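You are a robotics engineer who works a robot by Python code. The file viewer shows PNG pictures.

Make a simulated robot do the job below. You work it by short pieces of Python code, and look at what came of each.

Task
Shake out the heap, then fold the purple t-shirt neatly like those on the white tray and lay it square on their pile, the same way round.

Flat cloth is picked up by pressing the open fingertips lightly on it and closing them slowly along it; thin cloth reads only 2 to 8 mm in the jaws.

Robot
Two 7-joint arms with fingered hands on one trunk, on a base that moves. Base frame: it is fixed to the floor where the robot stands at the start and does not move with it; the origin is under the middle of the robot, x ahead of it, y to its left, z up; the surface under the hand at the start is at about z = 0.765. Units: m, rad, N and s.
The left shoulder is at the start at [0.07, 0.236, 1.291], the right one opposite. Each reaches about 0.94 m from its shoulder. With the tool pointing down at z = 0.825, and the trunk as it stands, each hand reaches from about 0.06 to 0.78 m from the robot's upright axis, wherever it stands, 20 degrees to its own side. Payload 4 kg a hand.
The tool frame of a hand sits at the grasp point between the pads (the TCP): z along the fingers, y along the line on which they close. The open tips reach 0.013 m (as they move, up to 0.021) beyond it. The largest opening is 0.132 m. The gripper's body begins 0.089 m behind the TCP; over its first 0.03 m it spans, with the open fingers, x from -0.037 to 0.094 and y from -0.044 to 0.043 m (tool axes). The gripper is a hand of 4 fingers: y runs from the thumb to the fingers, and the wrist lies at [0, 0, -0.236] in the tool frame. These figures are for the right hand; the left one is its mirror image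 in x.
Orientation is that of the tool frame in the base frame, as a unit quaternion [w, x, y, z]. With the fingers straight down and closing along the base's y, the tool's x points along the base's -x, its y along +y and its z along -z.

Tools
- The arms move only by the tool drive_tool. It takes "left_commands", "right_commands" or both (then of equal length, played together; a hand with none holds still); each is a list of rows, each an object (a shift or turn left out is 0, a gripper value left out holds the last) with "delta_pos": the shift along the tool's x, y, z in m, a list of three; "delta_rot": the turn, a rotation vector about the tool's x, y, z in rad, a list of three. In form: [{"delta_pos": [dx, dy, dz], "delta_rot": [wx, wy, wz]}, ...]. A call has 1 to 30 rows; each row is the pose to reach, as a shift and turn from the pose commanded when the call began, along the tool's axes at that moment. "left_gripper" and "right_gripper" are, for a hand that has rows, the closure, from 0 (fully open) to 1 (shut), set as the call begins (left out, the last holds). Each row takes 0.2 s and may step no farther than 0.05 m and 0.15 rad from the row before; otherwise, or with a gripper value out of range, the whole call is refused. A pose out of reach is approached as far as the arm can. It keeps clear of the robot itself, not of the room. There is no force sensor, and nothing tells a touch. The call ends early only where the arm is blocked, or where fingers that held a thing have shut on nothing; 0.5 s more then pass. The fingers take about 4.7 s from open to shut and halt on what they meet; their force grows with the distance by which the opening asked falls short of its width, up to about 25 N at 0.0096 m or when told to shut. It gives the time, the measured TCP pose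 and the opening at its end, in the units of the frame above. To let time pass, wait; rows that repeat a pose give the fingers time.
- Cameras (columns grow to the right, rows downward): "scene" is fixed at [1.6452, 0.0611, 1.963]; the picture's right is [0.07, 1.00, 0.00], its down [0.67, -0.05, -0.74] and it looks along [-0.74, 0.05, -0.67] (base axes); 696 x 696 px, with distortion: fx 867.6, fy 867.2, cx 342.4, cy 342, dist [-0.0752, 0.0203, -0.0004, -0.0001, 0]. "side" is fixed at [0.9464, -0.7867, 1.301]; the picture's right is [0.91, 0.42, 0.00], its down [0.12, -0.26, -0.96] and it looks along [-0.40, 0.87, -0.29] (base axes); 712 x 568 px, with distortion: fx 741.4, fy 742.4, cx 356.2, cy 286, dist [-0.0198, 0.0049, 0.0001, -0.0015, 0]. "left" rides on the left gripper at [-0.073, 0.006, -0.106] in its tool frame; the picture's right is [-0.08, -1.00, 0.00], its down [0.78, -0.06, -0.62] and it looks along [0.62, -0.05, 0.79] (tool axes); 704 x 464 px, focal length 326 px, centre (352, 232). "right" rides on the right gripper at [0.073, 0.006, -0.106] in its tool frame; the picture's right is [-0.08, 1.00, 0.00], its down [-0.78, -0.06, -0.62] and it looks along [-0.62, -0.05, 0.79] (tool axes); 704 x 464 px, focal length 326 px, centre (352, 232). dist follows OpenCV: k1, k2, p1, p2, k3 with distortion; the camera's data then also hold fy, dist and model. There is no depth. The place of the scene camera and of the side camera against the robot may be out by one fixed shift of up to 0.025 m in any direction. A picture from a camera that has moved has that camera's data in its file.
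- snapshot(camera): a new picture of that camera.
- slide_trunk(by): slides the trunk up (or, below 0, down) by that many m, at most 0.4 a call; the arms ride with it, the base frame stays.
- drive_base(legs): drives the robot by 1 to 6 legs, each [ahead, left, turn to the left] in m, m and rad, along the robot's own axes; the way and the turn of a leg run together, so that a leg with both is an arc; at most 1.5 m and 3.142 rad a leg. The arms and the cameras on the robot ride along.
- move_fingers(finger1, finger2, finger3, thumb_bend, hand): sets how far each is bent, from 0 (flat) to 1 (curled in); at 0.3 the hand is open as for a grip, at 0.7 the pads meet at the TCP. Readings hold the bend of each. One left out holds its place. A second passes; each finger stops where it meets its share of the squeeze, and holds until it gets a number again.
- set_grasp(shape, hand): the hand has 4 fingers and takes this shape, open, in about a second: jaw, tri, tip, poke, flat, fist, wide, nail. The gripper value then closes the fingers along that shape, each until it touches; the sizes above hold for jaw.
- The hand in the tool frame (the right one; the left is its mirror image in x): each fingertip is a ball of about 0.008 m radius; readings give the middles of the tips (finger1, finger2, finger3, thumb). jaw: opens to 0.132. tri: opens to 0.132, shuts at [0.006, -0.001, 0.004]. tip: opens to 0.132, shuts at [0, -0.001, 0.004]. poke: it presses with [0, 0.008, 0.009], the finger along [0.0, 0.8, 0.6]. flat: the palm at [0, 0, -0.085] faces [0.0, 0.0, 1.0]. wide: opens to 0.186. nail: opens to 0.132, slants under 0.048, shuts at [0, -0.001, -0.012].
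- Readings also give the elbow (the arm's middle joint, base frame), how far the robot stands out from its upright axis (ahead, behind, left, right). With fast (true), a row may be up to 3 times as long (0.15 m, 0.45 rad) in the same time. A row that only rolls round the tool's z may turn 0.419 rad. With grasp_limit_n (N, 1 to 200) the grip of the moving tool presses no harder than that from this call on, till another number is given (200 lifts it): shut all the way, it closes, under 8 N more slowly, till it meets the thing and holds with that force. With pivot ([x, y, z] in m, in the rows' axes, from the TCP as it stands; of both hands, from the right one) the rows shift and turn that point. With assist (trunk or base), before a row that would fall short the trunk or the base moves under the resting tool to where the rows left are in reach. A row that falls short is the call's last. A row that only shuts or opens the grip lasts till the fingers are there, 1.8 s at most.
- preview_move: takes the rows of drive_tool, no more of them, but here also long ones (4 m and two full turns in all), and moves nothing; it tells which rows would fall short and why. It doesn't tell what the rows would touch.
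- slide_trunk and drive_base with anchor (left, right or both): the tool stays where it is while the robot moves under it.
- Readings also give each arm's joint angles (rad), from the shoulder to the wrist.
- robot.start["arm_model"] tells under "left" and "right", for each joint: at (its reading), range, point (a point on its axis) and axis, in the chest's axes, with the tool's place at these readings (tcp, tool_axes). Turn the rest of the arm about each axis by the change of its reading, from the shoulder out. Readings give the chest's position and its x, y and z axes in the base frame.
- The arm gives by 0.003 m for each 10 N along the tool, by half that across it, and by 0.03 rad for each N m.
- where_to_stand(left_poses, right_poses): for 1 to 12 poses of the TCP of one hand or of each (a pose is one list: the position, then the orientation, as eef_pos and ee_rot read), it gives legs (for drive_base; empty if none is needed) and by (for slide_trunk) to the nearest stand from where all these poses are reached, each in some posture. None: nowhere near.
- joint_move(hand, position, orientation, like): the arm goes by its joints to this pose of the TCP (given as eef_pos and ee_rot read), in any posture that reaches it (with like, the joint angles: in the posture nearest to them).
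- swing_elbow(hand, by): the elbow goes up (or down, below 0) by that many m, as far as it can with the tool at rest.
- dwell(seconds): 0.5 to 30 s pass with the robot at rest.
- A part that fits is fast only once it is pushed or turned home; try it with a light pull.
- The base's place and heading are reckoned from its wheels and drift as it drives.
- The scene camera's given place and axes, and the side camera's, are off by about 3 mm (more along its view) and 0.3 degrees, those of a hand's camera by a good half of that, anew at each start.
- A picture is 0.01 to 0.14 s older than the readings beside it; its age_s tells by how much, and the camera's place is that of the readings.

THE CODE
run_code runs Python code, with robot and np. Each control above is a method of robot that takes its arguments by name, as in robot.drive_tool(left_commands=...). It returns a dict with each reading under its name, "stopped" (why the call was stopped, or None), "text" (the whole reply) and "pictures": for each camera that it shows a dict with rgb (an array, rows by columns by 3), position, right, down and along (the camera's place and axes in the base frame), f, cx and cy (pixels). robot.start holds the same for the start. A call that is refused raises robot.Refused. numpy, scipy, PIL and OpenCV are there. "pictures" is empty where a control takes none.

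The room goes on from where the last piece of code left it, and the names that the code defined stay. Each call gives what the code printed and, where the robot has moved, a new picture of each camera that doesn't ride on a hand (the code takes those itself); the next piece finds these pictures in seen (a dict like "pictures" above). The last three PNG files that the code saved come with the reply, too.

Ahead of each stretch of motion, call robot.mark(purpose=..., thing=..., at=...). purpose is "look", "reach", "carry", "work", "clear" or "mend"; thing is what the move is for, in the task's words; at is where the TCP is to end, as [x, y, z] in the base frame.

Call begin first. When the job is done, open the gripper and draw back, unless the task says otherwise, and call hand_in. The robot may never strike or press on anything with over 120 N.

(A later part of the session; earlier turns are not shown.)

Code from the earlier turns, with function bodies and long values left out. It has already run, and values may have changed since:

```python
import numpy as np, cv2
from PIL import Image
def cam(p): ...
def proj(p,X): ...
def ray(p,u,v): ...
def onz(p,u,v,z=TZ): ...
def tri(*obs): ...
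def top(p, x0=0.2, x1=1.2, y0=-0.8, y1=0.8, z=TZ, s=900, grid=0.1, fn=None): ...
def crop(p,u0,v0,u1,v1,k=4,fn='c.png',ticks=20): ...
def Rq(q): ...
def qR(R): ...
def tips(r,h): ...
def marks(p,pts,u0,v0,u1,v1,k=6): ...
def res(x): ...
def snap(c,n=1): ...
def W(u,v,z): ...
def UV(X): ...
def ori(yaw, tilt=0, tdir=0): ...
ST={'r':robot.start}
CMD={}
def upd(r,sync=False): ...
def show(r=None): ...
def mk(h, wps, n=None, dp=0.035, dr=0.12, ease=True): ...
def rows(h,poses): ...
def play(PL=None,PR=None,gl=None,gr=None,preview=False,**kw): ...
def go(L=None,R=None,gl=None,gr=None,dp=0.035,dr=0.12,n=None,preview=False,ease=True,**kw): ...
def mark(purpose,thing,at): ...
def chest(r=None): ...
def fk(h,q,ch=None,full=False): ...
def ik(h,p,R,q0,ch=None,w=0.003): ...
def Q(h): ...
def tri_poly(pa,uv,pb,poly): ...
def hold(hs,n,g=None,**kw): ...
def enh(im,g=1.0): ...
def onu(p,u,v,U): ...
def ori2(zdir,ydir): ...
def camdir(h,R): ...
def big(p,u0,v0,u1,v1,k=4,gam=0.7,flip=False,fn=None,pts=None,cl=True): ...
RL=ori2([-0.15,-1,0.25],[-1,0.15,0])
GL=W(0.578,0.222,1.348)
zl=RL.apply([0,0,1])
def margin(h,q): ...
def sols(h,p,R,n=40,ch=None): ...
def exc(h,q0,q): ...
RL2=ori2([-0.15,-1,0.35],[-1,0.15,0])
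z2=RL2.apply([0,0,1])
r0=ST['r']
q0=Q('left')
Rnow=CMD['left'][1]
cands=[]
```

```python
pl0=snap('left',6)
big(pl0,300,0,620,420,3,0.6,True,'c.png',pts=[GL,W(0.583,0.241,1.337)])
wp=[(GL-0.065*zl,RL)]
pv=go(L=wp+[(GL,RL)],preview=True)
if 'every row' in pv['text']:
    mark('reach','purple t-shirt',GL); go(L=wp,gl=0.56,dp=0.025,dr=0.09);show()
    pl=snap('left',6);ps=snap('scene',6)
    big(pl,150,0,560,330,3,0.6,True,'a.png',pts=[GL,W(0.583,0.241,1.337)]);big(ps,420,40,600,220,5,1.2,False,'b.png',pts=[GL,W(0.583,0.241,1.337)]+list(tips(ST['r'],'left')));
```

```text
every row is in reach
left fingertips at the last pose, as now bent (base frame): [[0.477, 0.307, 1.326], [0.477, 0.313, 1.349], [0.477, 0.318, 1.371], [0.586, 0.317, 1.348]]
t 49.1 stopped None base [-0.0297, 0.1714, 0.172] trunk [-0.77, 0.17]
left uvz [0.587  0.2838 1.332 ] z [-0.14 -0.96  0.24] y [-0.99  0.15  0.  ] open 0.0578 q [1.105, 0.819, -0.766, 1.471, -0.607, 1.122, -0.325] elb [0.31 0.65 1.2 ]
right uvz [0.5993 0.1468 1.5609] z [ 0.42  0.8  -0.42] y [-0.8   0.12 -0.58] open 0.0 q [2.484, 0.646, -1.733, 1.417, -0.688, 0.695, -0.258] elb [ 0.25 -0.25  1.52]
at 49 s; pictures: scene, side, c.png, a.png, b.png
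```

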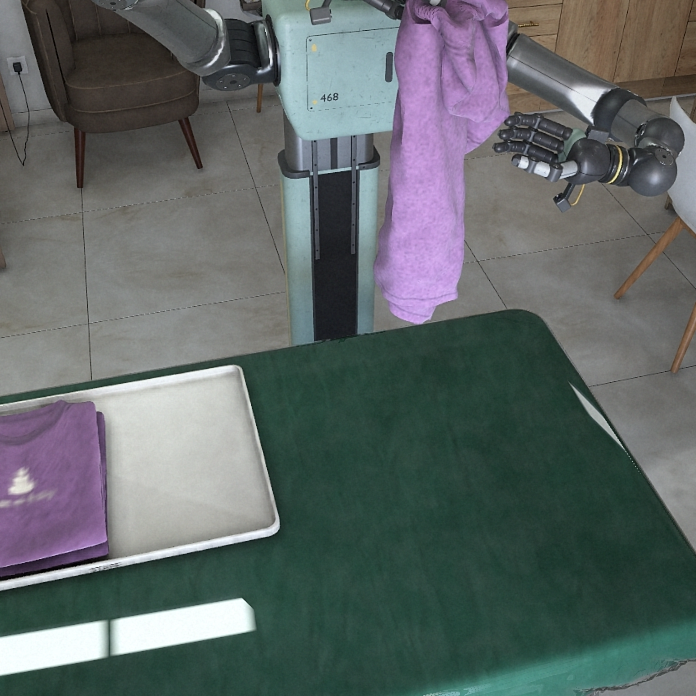

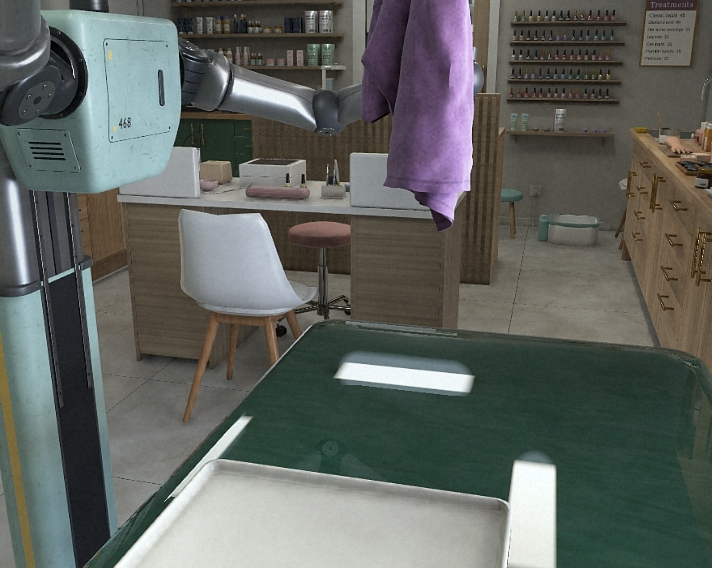

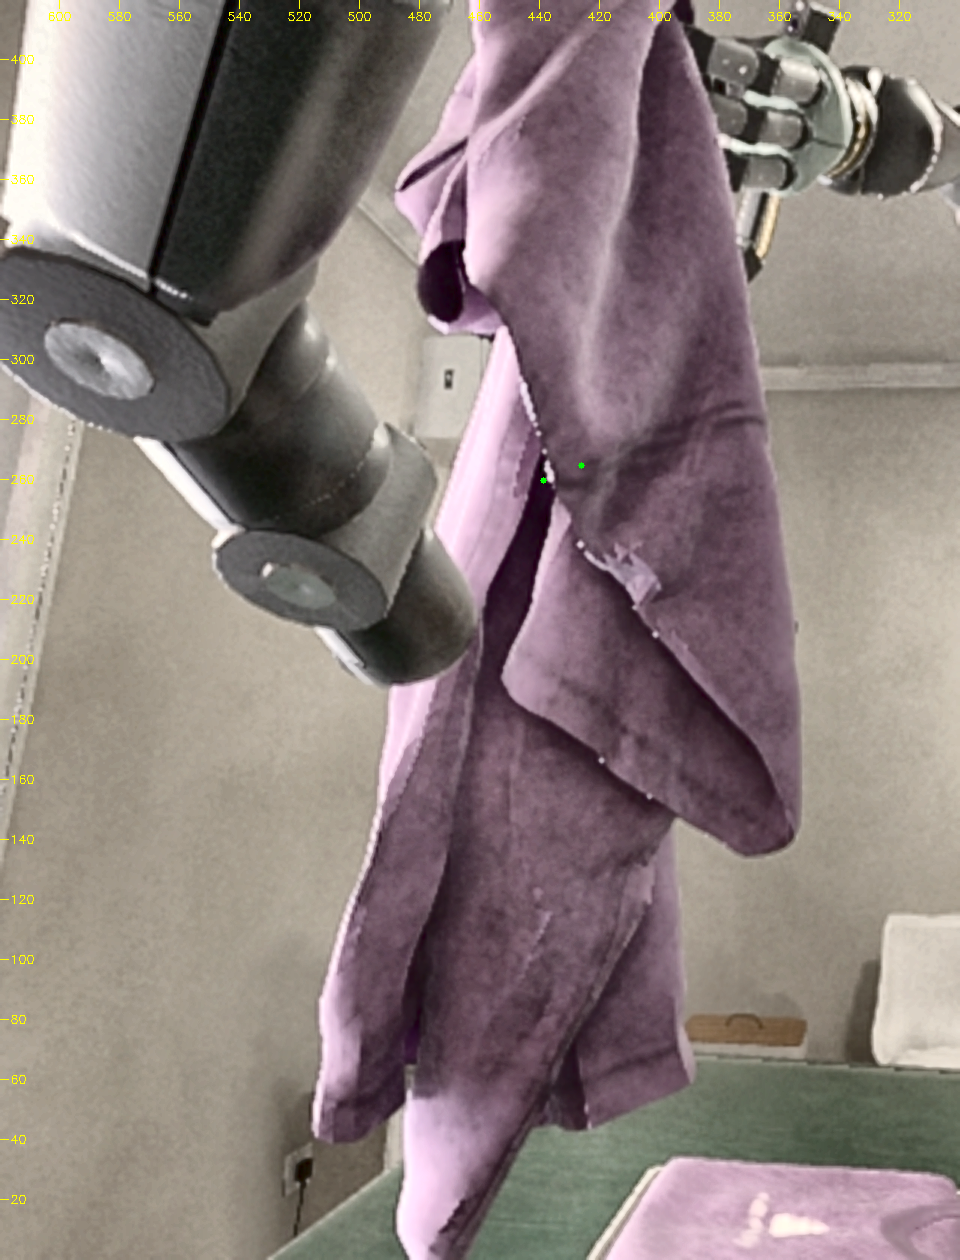

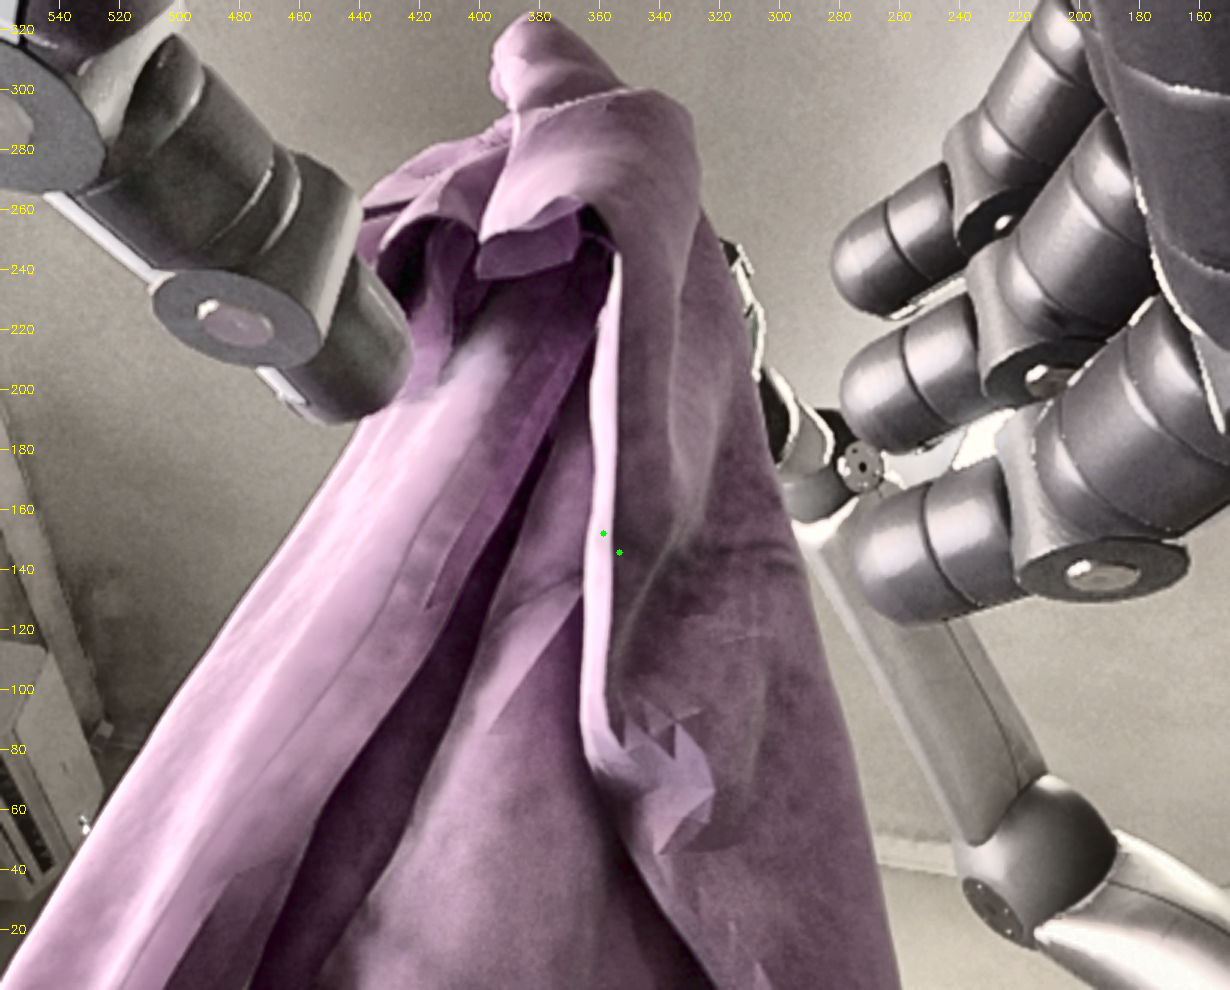

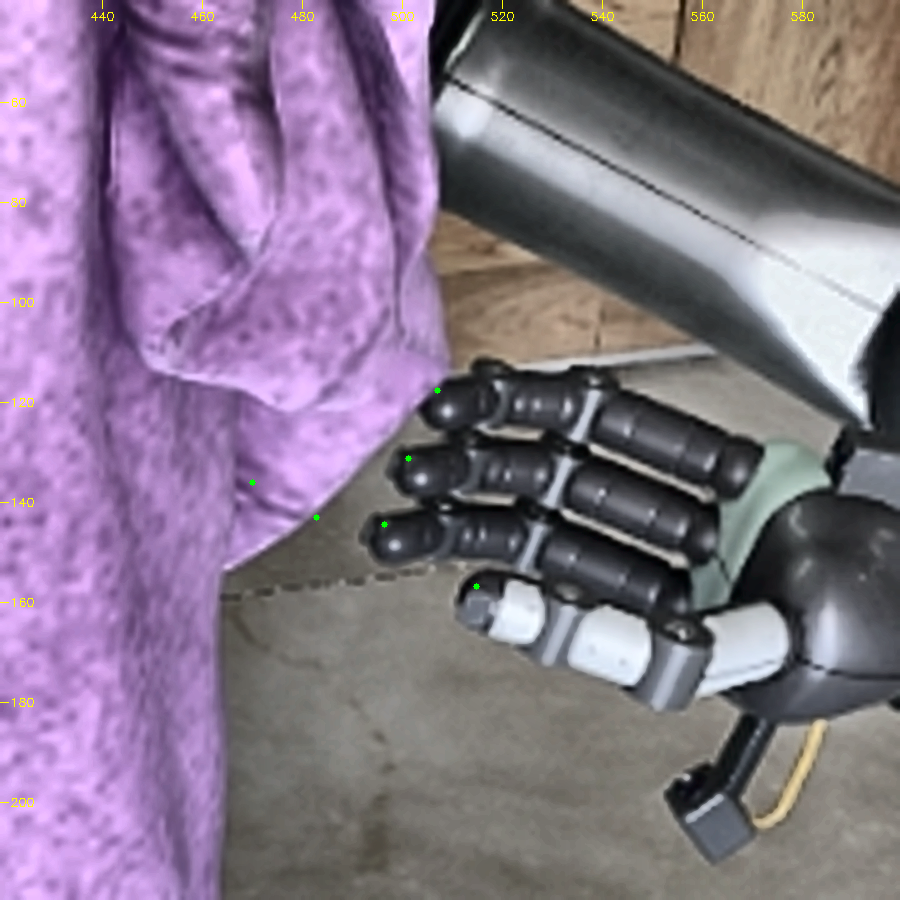

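```python
GL=W(0.579,0.222,1.343)
mark('reach','purple t-shirt',GL)
go(L=[(GL,RL)],dp=0.018)
r=hold(['left'],2,1.0);show();print(r['left_fingertips'])
pl=snap('left',4);ps=snap('scene',4)
big(pl,150,0,560,330,3,0.6,True,'a.png');big(ps,420,40,600,220,5,1.2,False,'b.png');
```

```text
t 54.9 stopped None base [-0.0297, 0.1714, 0.172] trunk [-0.77, 0.17]
left uvz [0.5794 0.2223 1.3421] z [-0.14 -0.96  0.24] y [-0.99  0.15  0.  ] open 0.0 q [1.096, 0.73, -0.749, 1.552, -0.581, 0.97, -0.288] elb [0.32 0.62 1.18]
right uvz [0.5997 0.1464 1.5606] z [ 0.42  0.8  -0.42] y [-0.8   0.12 -0.58] open 0.0 q [2.484, 0.646, -1.735, 1.415, -0.688, 0.695, -0.258] elb [ 0.25 -0.25  1.52]
[[-0.0236, -0.0119, -0.0017], [-0.0001, 0.0119, 0.0088], [0.0232, -0.0113, -0.0007], [-0.0004, -0.0018, 0.0033]]
at 55 s; pictures: scene, side, a.png, b.png
```

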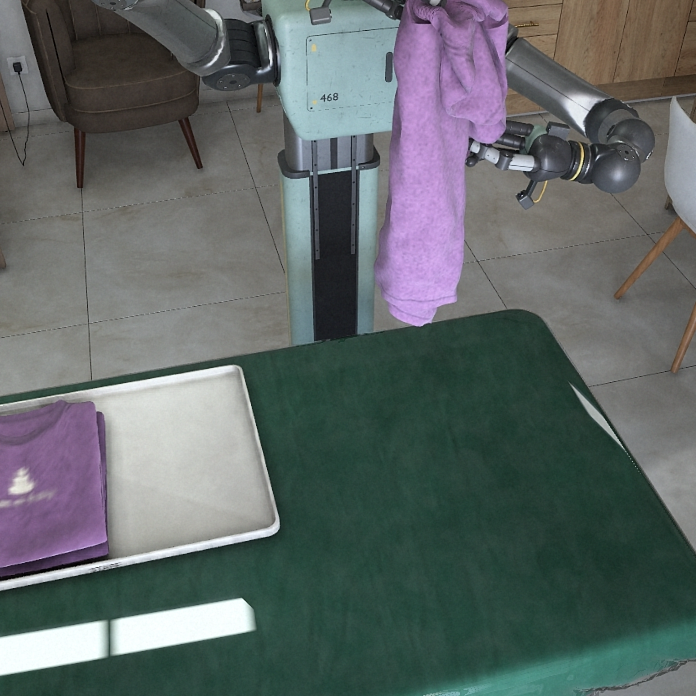

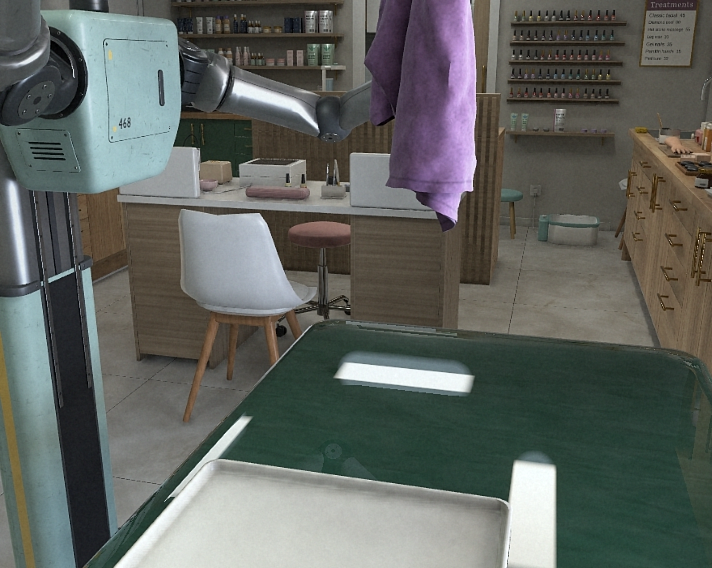

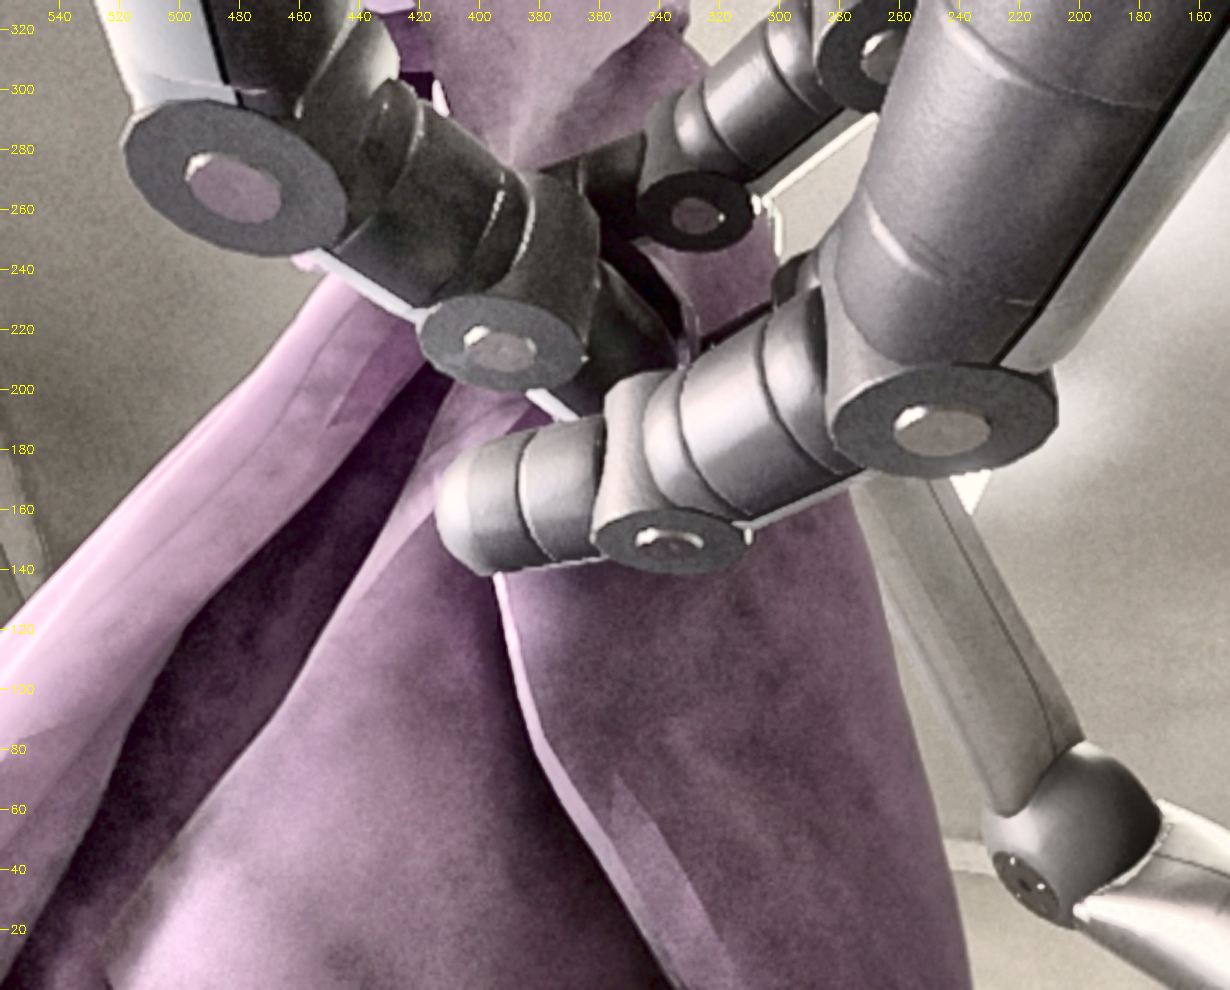

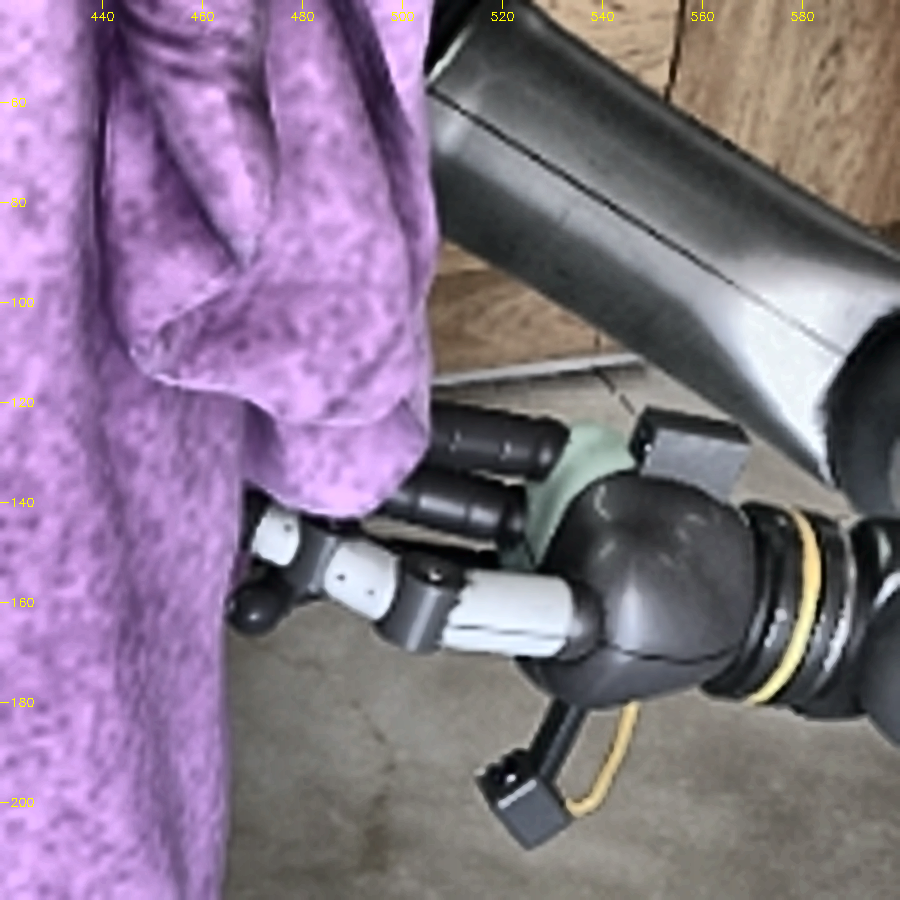

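```python
t=W(0.58,0.33,1.40)
mark('work','purple t-shirt',t)
go(L=[(t,ori2([-0.05,-1,0.05],[-1,0.05,0]))],dp=0.02);show();print(ST['r']['left_fingertips'])
pl=snap('left',4);ps=snap('scene',4)
big(pl,150,0,560,330,3,0.6,True,'a.png');big(ps,400,0,620,220,5,1.2,False,'b.png');
```

```text
t 58.1 stopped None base [-0.0297, 0.1714, 0.172] trunk [-0.77, 0.17]
left uvz [0.5803 0.3297 1.3996] z [-0.05 -1.    0.05] y [-1.    0.05  0.  ] open 0.0 q [1.368, 0.953, -0.827, 1.475, -0.785, 1.079, -0.274] elb [0.29 0.68 1.27]
right uvz [0.5996 0.1471 1.5608] z [ 0.42  0.8  -0.42] y [-0.8   0.12 -0.58] open 0.0 q [2.484, 0.646, -1.735, 1.415, -0.688, 0.695, -0.258] elb [ 0.25 -0.25  1.52]
[[-0.0236, -0.0119, -0.0017], [-0.0001, 0.0119, 0.0088], [0.0225, -0.0118, -0.0011], [0.0003, -0.0011, 0.0019]]
at 58 s; pictures: scene, side, a.png, b.png
```

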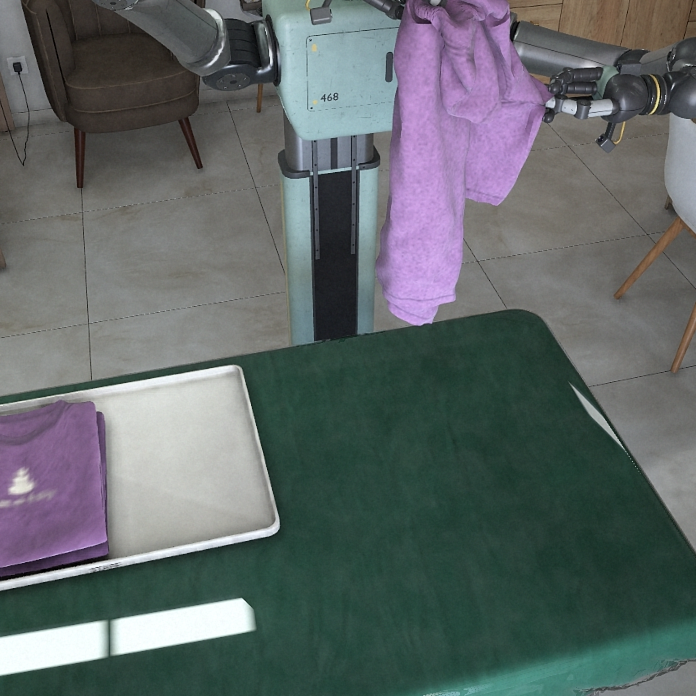

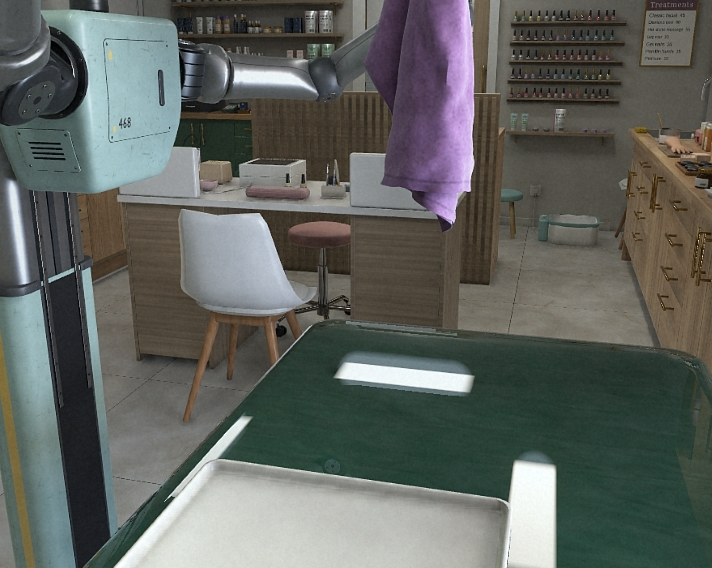

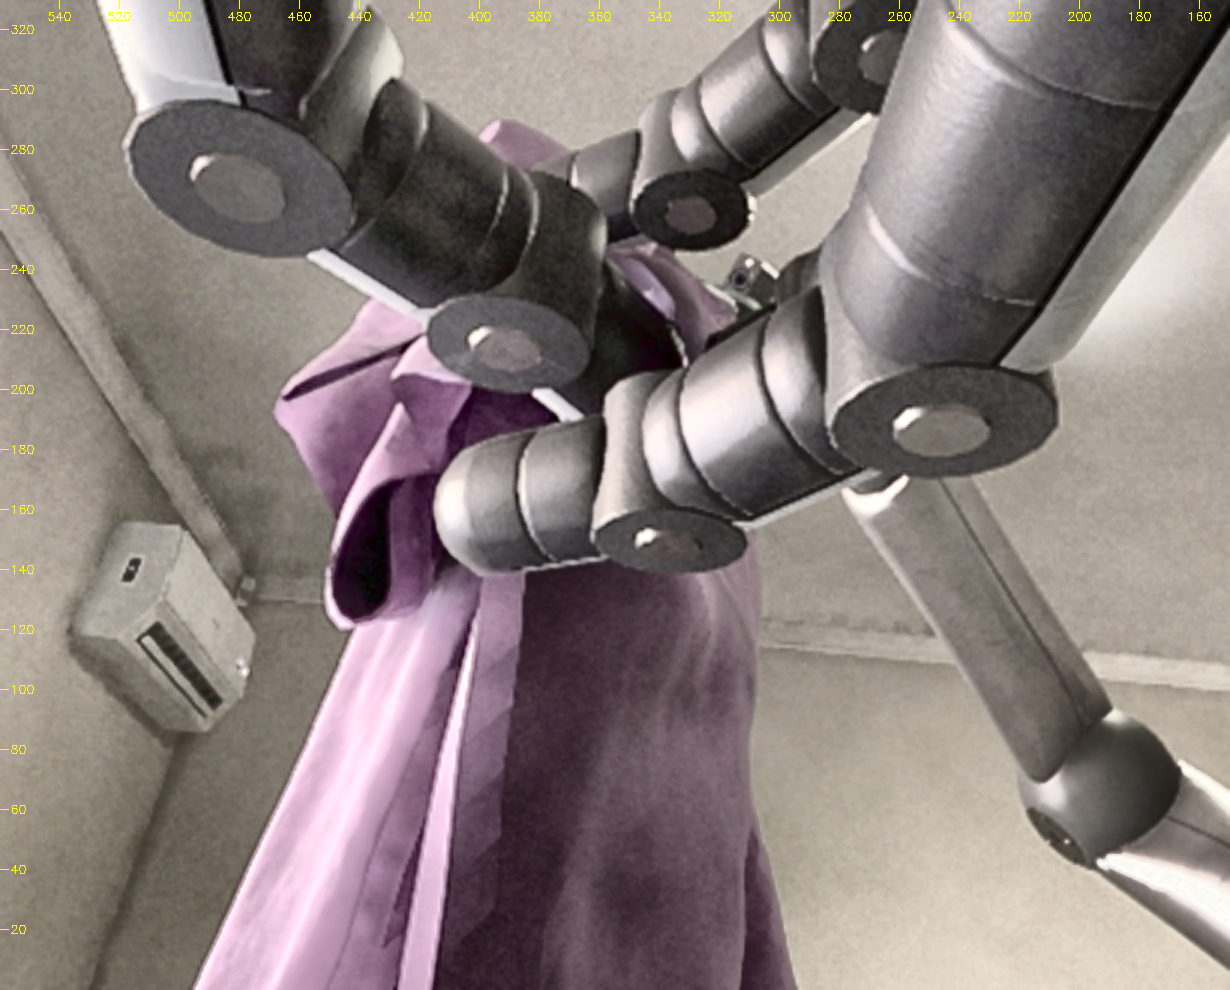

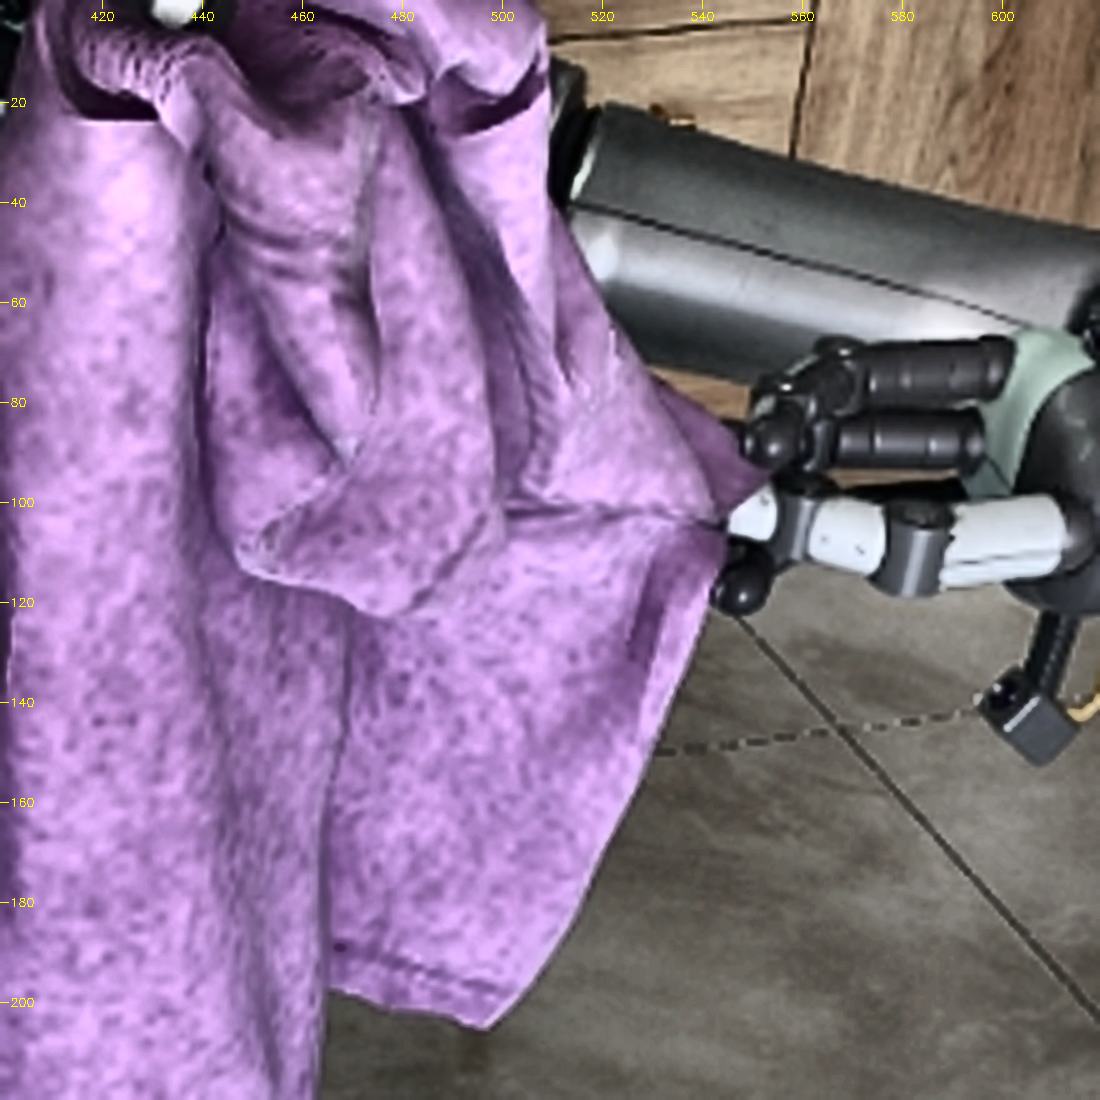

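```python
RLh=ori2([0.15,-0.8,-0.5],[-1,0,0])
L=[(W(0.57,0.29,1.59),RLh)];R=[(W(0.59,0.17,1.41),ori2([0.3,0.9,-0.3],[-0.9,0.2,-0.3]))]
pv=go(L=L,R=R,preview=True)
if 'every row' in pv['text']:
    mark('work','purple t-shirt',L[0][0]); go(L=L,R=R,dp=0.022,dr=0.08);show();print(ST['r']['left_fingertips'])
pl=snap('left',2);Image.fromarray(pl['rgb']).save('l.png')
```

```text
every row is in reach
left fingertips at the last pose, as now bent (base frame): [[0.521, 0.4, 1.572], [0.503, 0.373, 1.584], [0.525, 0.376, 1.611], [0.514, 0.383, 1.589]]
right fingertips at the last pose, as now bent (base frame): [[0.556, 0.267, 1.387], [0.545, 0.277, 1.405], [0.544, 0.282, 1.429], [0.565, 0.273, 1.413]]
t 62.0 stopped None base [-0.0297, 0.1714, 0.172] trunk [-0.77, 0.17]
left uvz [0.5706 0.288  1.5899] z [ 0.15 -0.84 -0.53] y [-0.99 -0.13 -0.08] open 0.0 q [2.58, 0.463, -1.977, 0.855, -1.131, 1.408, -0.384] elb [0.25 0.54 1.56]
right uvz [0.589  0.1702 1.41  ] z [ 0.3   0.91 -0.3 ] y [-0.93  0.2  -0.31] open 0.0 q [2.091, 0.86, -1.632, 1.799, -0.419, 0.459, -0.026] elb [ 0.29 -0.31  1.41]
[[-0.0236, -0.0119, -0.0017], [0.0009, 0.013, 0.0089], [0.0225, -0.0118, -0.0011], [0.0003, -0.0011, 0.0019]]
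at 62 s; pictures: scene, side, l.png
```

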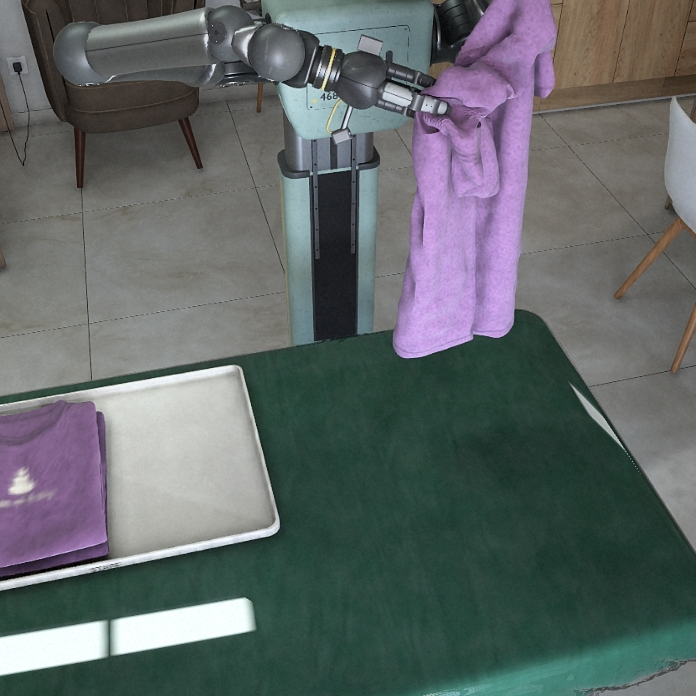

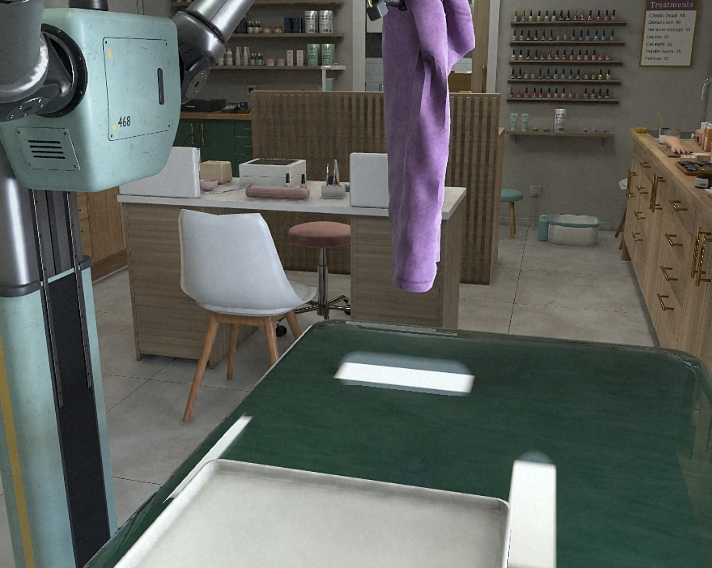

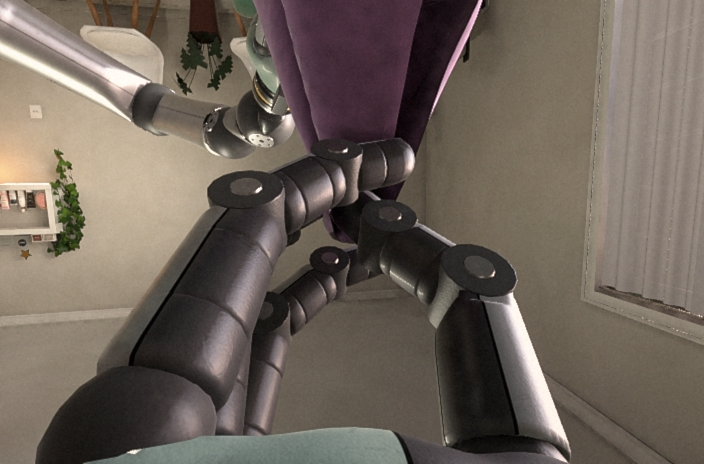

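```python
t=W(0.57,-0.02,1.29)
R=[(W(0.58,0.07,1.39),ori2([0.2,0.9,-0.3],[-1,0.2,-0.2])),(t,ori2([0.1,0.9,-0.5],[-1,0,0]))]
pv=go(R=R,preview=True)
mark('clear','purple t-shirt',t)
hold(['right'],1,0.45)
go(R=R,gr=0.45,dp=0.025);show();print(ST['r']['left_fingertips'])
upd(robot.dwell(seconds=1.0))
pr=snap('right',6);ps=snap('scene',6);pd=snap('side',6)
big(pr,220,0,500,420,3,0.7,True,'a.png');big(ps,400,0,620,420,3,1.2,False,'b.png');big(pd,330,0,520,400,3,0.9,False,'c.png');
```

```text
every row is in reach
right fingertips at the last pose, as now bent (base frame): [[0.564, 0.072, 1.267], [0.556, 0.085, 1.286], [0.564, 0.094, 1.308], [0.577, 0.084, 1.288]]
t 68.7 stopped None base [-0.0297, 0.1714, 0.172] trunk [-0.77, 0.17]
left uvz [0.5708 0.2873 1.59  ] z [ 0.15 -0.84 -0.53] y [-0.99 -0.13 -0.08] open 0.0 q [2.581, 0.461, -1.981, 0.852, -1.129, 1.414, -0.382] elb [0.25 0.54 1.56]
right uvz [ 0.5702 -0.0189  1.2888] z [ 0.1   0.87 -0.48] y [-1.    0.08 -0.04] open 0.0721 q [2.129, 1.107, -1.857, 1.655, -0.719, 0.969, -0.344] elb [ 0.23 -0.36  1.38]
[[-0.0236, -0.0119, -0.0017], [0.0009, 0.013, 0.0089], [0.0225, -0.0118, -0.0011], [0.0003, -0.0011, 0.0019]]
at 70 s; pictures: scene, side, a.png, b.png, c.png
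```

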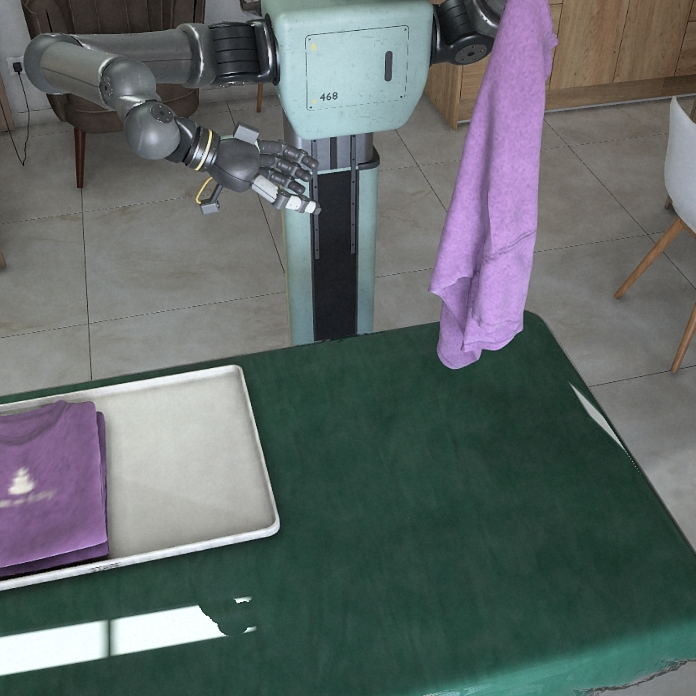

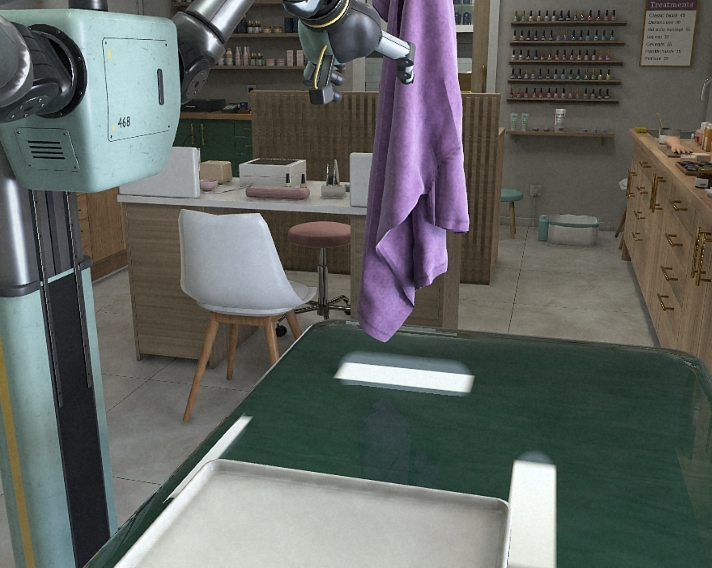

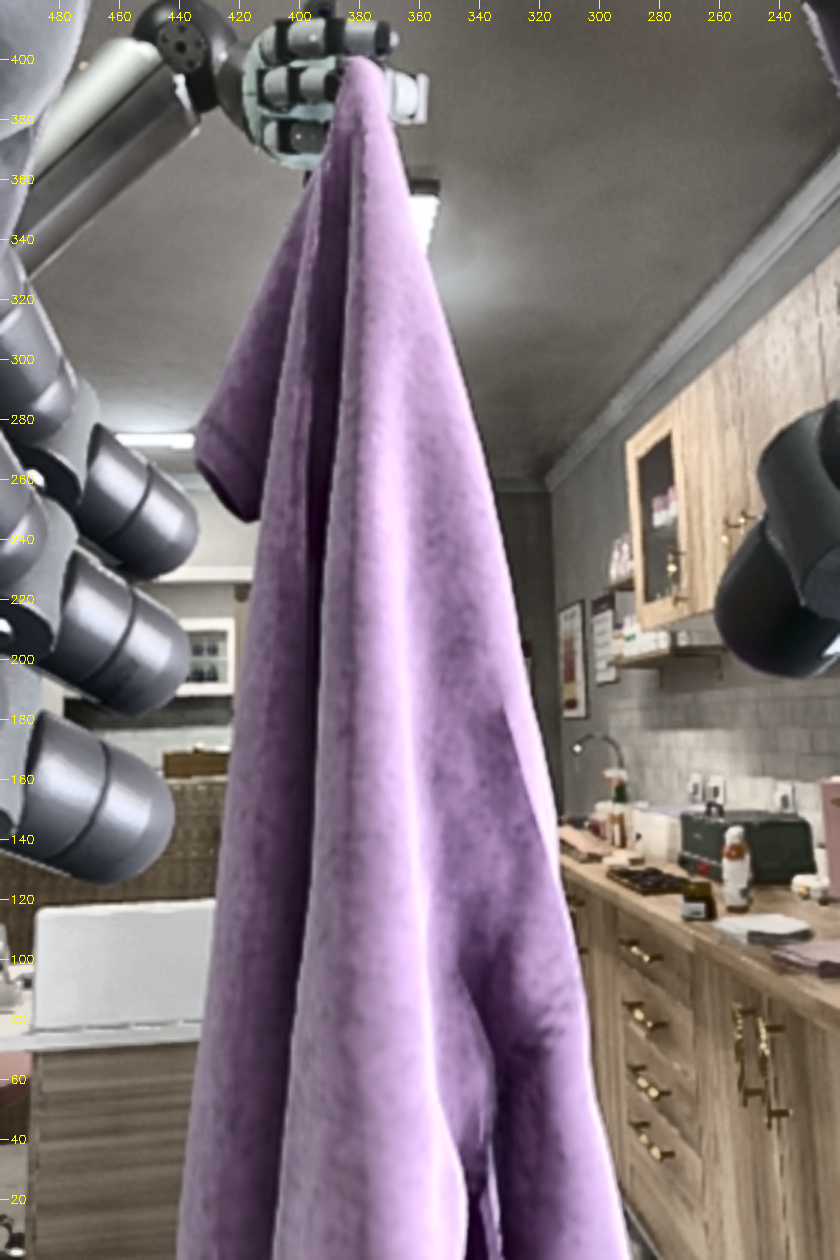

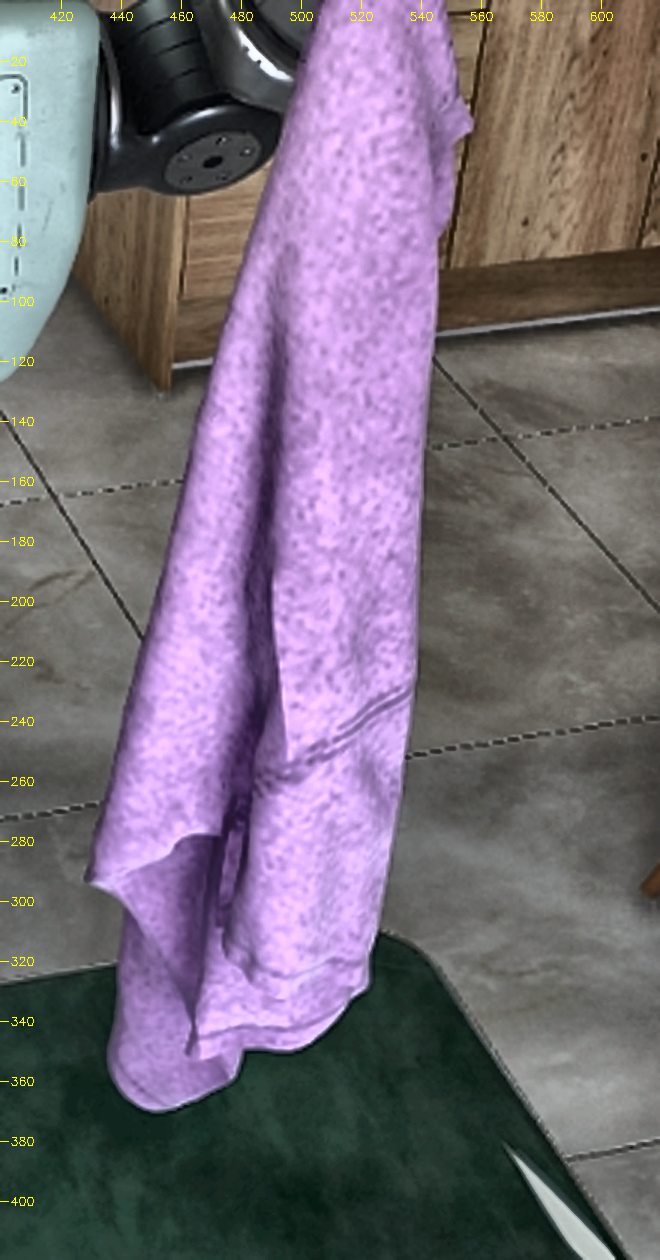

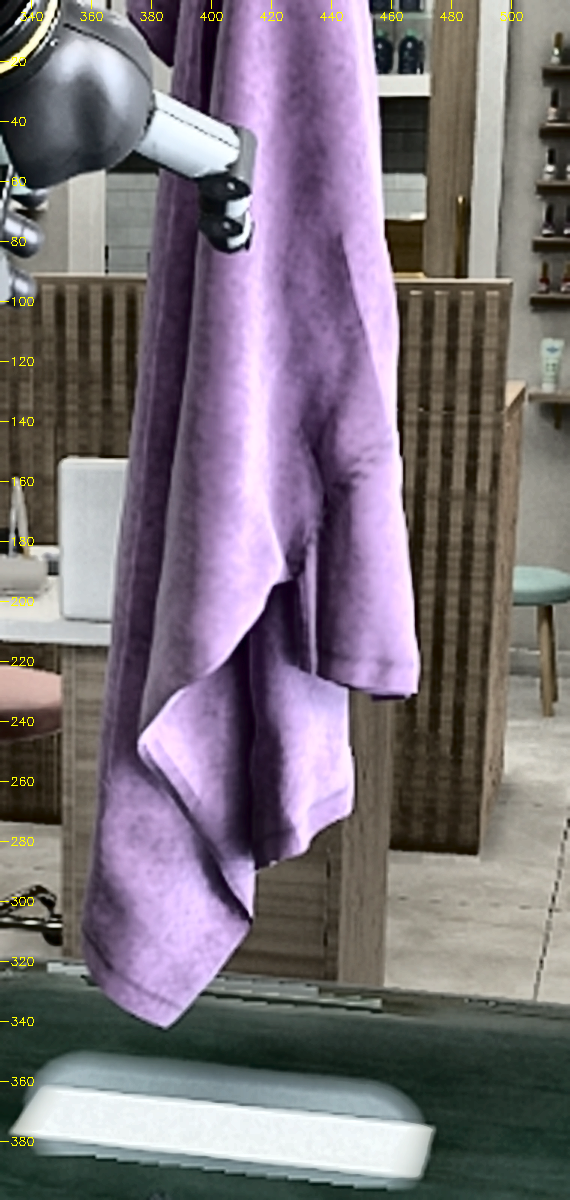

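```python
print('lowest',UV(tri((ps,452,370),(pd,385,342))[0]),tri((ps,452,370),(pd,385,342))[1])
print('cuff',tri_poly(ps,(522,325),pd,[(435,226),(469,230)]),tri_poly(ps,(478,322),pd,[(435,226),(469,230)]))
print('armpit',tri_poly(ps,(487,262),pd,[(437,140),(437,190)]), 'corner',tri_poly(ps,(430,292),pd,[(424,190),(377,248),(412,305)]))
def track(h,wps,ch=None,n=14,q=None):
    q=Q(h) if q is None else q;out=[]
    for p,R in mk(h,wps,n,ease=False):
        q,e,a=ik(h,p,R,q,ch,w=0.002);out.append((e,a,margin(h,q).min()))
    o=np.array(out);return q.round(2),round(o[:,0].max(),3),round(o[:,1].max(),3)
for pos in [(0.48,0.22,1.50),(0.42,0.2,1.50),(0.5,0.12,1.50)]:
  for tilt,td in [(0,0),(30,-60),(45,-45),(45,-90)]:
    for yaw in [-40,-70]:
        wp=[(W(*pos),ori(20,tilt,td)),(W(*pos),ori(yaw,tilt,td))]
        r=robot.preview_move(left_commands=rows('left',mk('left',wp,24)));print(pos,tilt,td,yaw,r['text'].split('\n')[0][:10],r['text'].split('\n')[0].split('(row')[-1][:90])
big(ps,490,0,570,340,4,1.3,False,'b.png');
```

```text
lowest [0.5312 0.2567 0.8269] [0.0025, 0.0025]
cuff (array([0.6507, 0.3198, 1.0251]), 0.0001, array([463., 229.])) (array([0.6447, 0.2423, 1.0431]), 0.0003, array([454., 228.]))
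armpit (array([0.6119, 0.2594, 1.1382]), 0.0003, array([437., 167.])) corner (array([0.5502, 0.1913, 1.0419]), 0.0005, array([390., 232.]))
(0.48, 0.22, 1.5) 0 0 -40 every row  every row is in reach
(0.48, 0.22, 1.5) 0 0 -70 every row  every row is in reach
(0.48, 0.22, 1.5) 30 -60 -40 every row  every row is in reach
(0.48, 0.22, 1.5) 30 -60 -70 every row  every row is in reach
(0.48, 0.22, 1.5) 45 -45 -40 every row  every row is in reach
(0.48, 0.22, 1.5) 45 -45 -70 every row  every row is in reach
(0.48, 0.22, 1.5) 45 -90 -40 every row  every row is in reach
(0.48, 0.22, 1.5) 45 -90 -70 every row  every row is in reach
(0.42, 0.2, 1.5) 0 0 -40 every row  every row is in reach
(0.42, 0.2, 1.5) 0 0 -70 every row  every row is in reach
(0.42, 0.2, 1.5) 30 -60 -40 every row  every row is in reach
(0.42, 0.2, 1.5) 30 -60 -70 every row  every row is in reach
(0.42, 0.2, 1.5) 45 -45 -40 every row  every row is in reach
(0.42, 0.2, 1.5) 45 -45 -70 every row  every row is in reach
(0.42, 0.2, 1.5) 45 -90 -40 every row  every row is in reach
(0.42, 0.2, 1.5) 45 -90 -70 every row  every row is in reach
(0.5, 0.12, 1.5) 0 0 -40 every row  every row is in reach
(0.5, 0.12, 1.5) 0 0 -70 every row  every row is in reach
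(0.5, 0.12, 1.5) 30 -60 -40 every row  every row is in reach
(0.5, 0.12, 1.5) 30 -60 -70 every row  every row is in reach
(0.5, 0.12, 1.5) 45 -45 -40 every row  every row is in reach
(0.5, 0.12, 1.5) 45 -45 -70 every row  every row is in reach
(0.5, 0.12, 1.5) 45 -90 -40 every row  every row is in reach
(0.5, 0.12, 1.5) 45 -90 -70 every row  every row is in reach
at 71 s; pictures: scene, side, b.png
```

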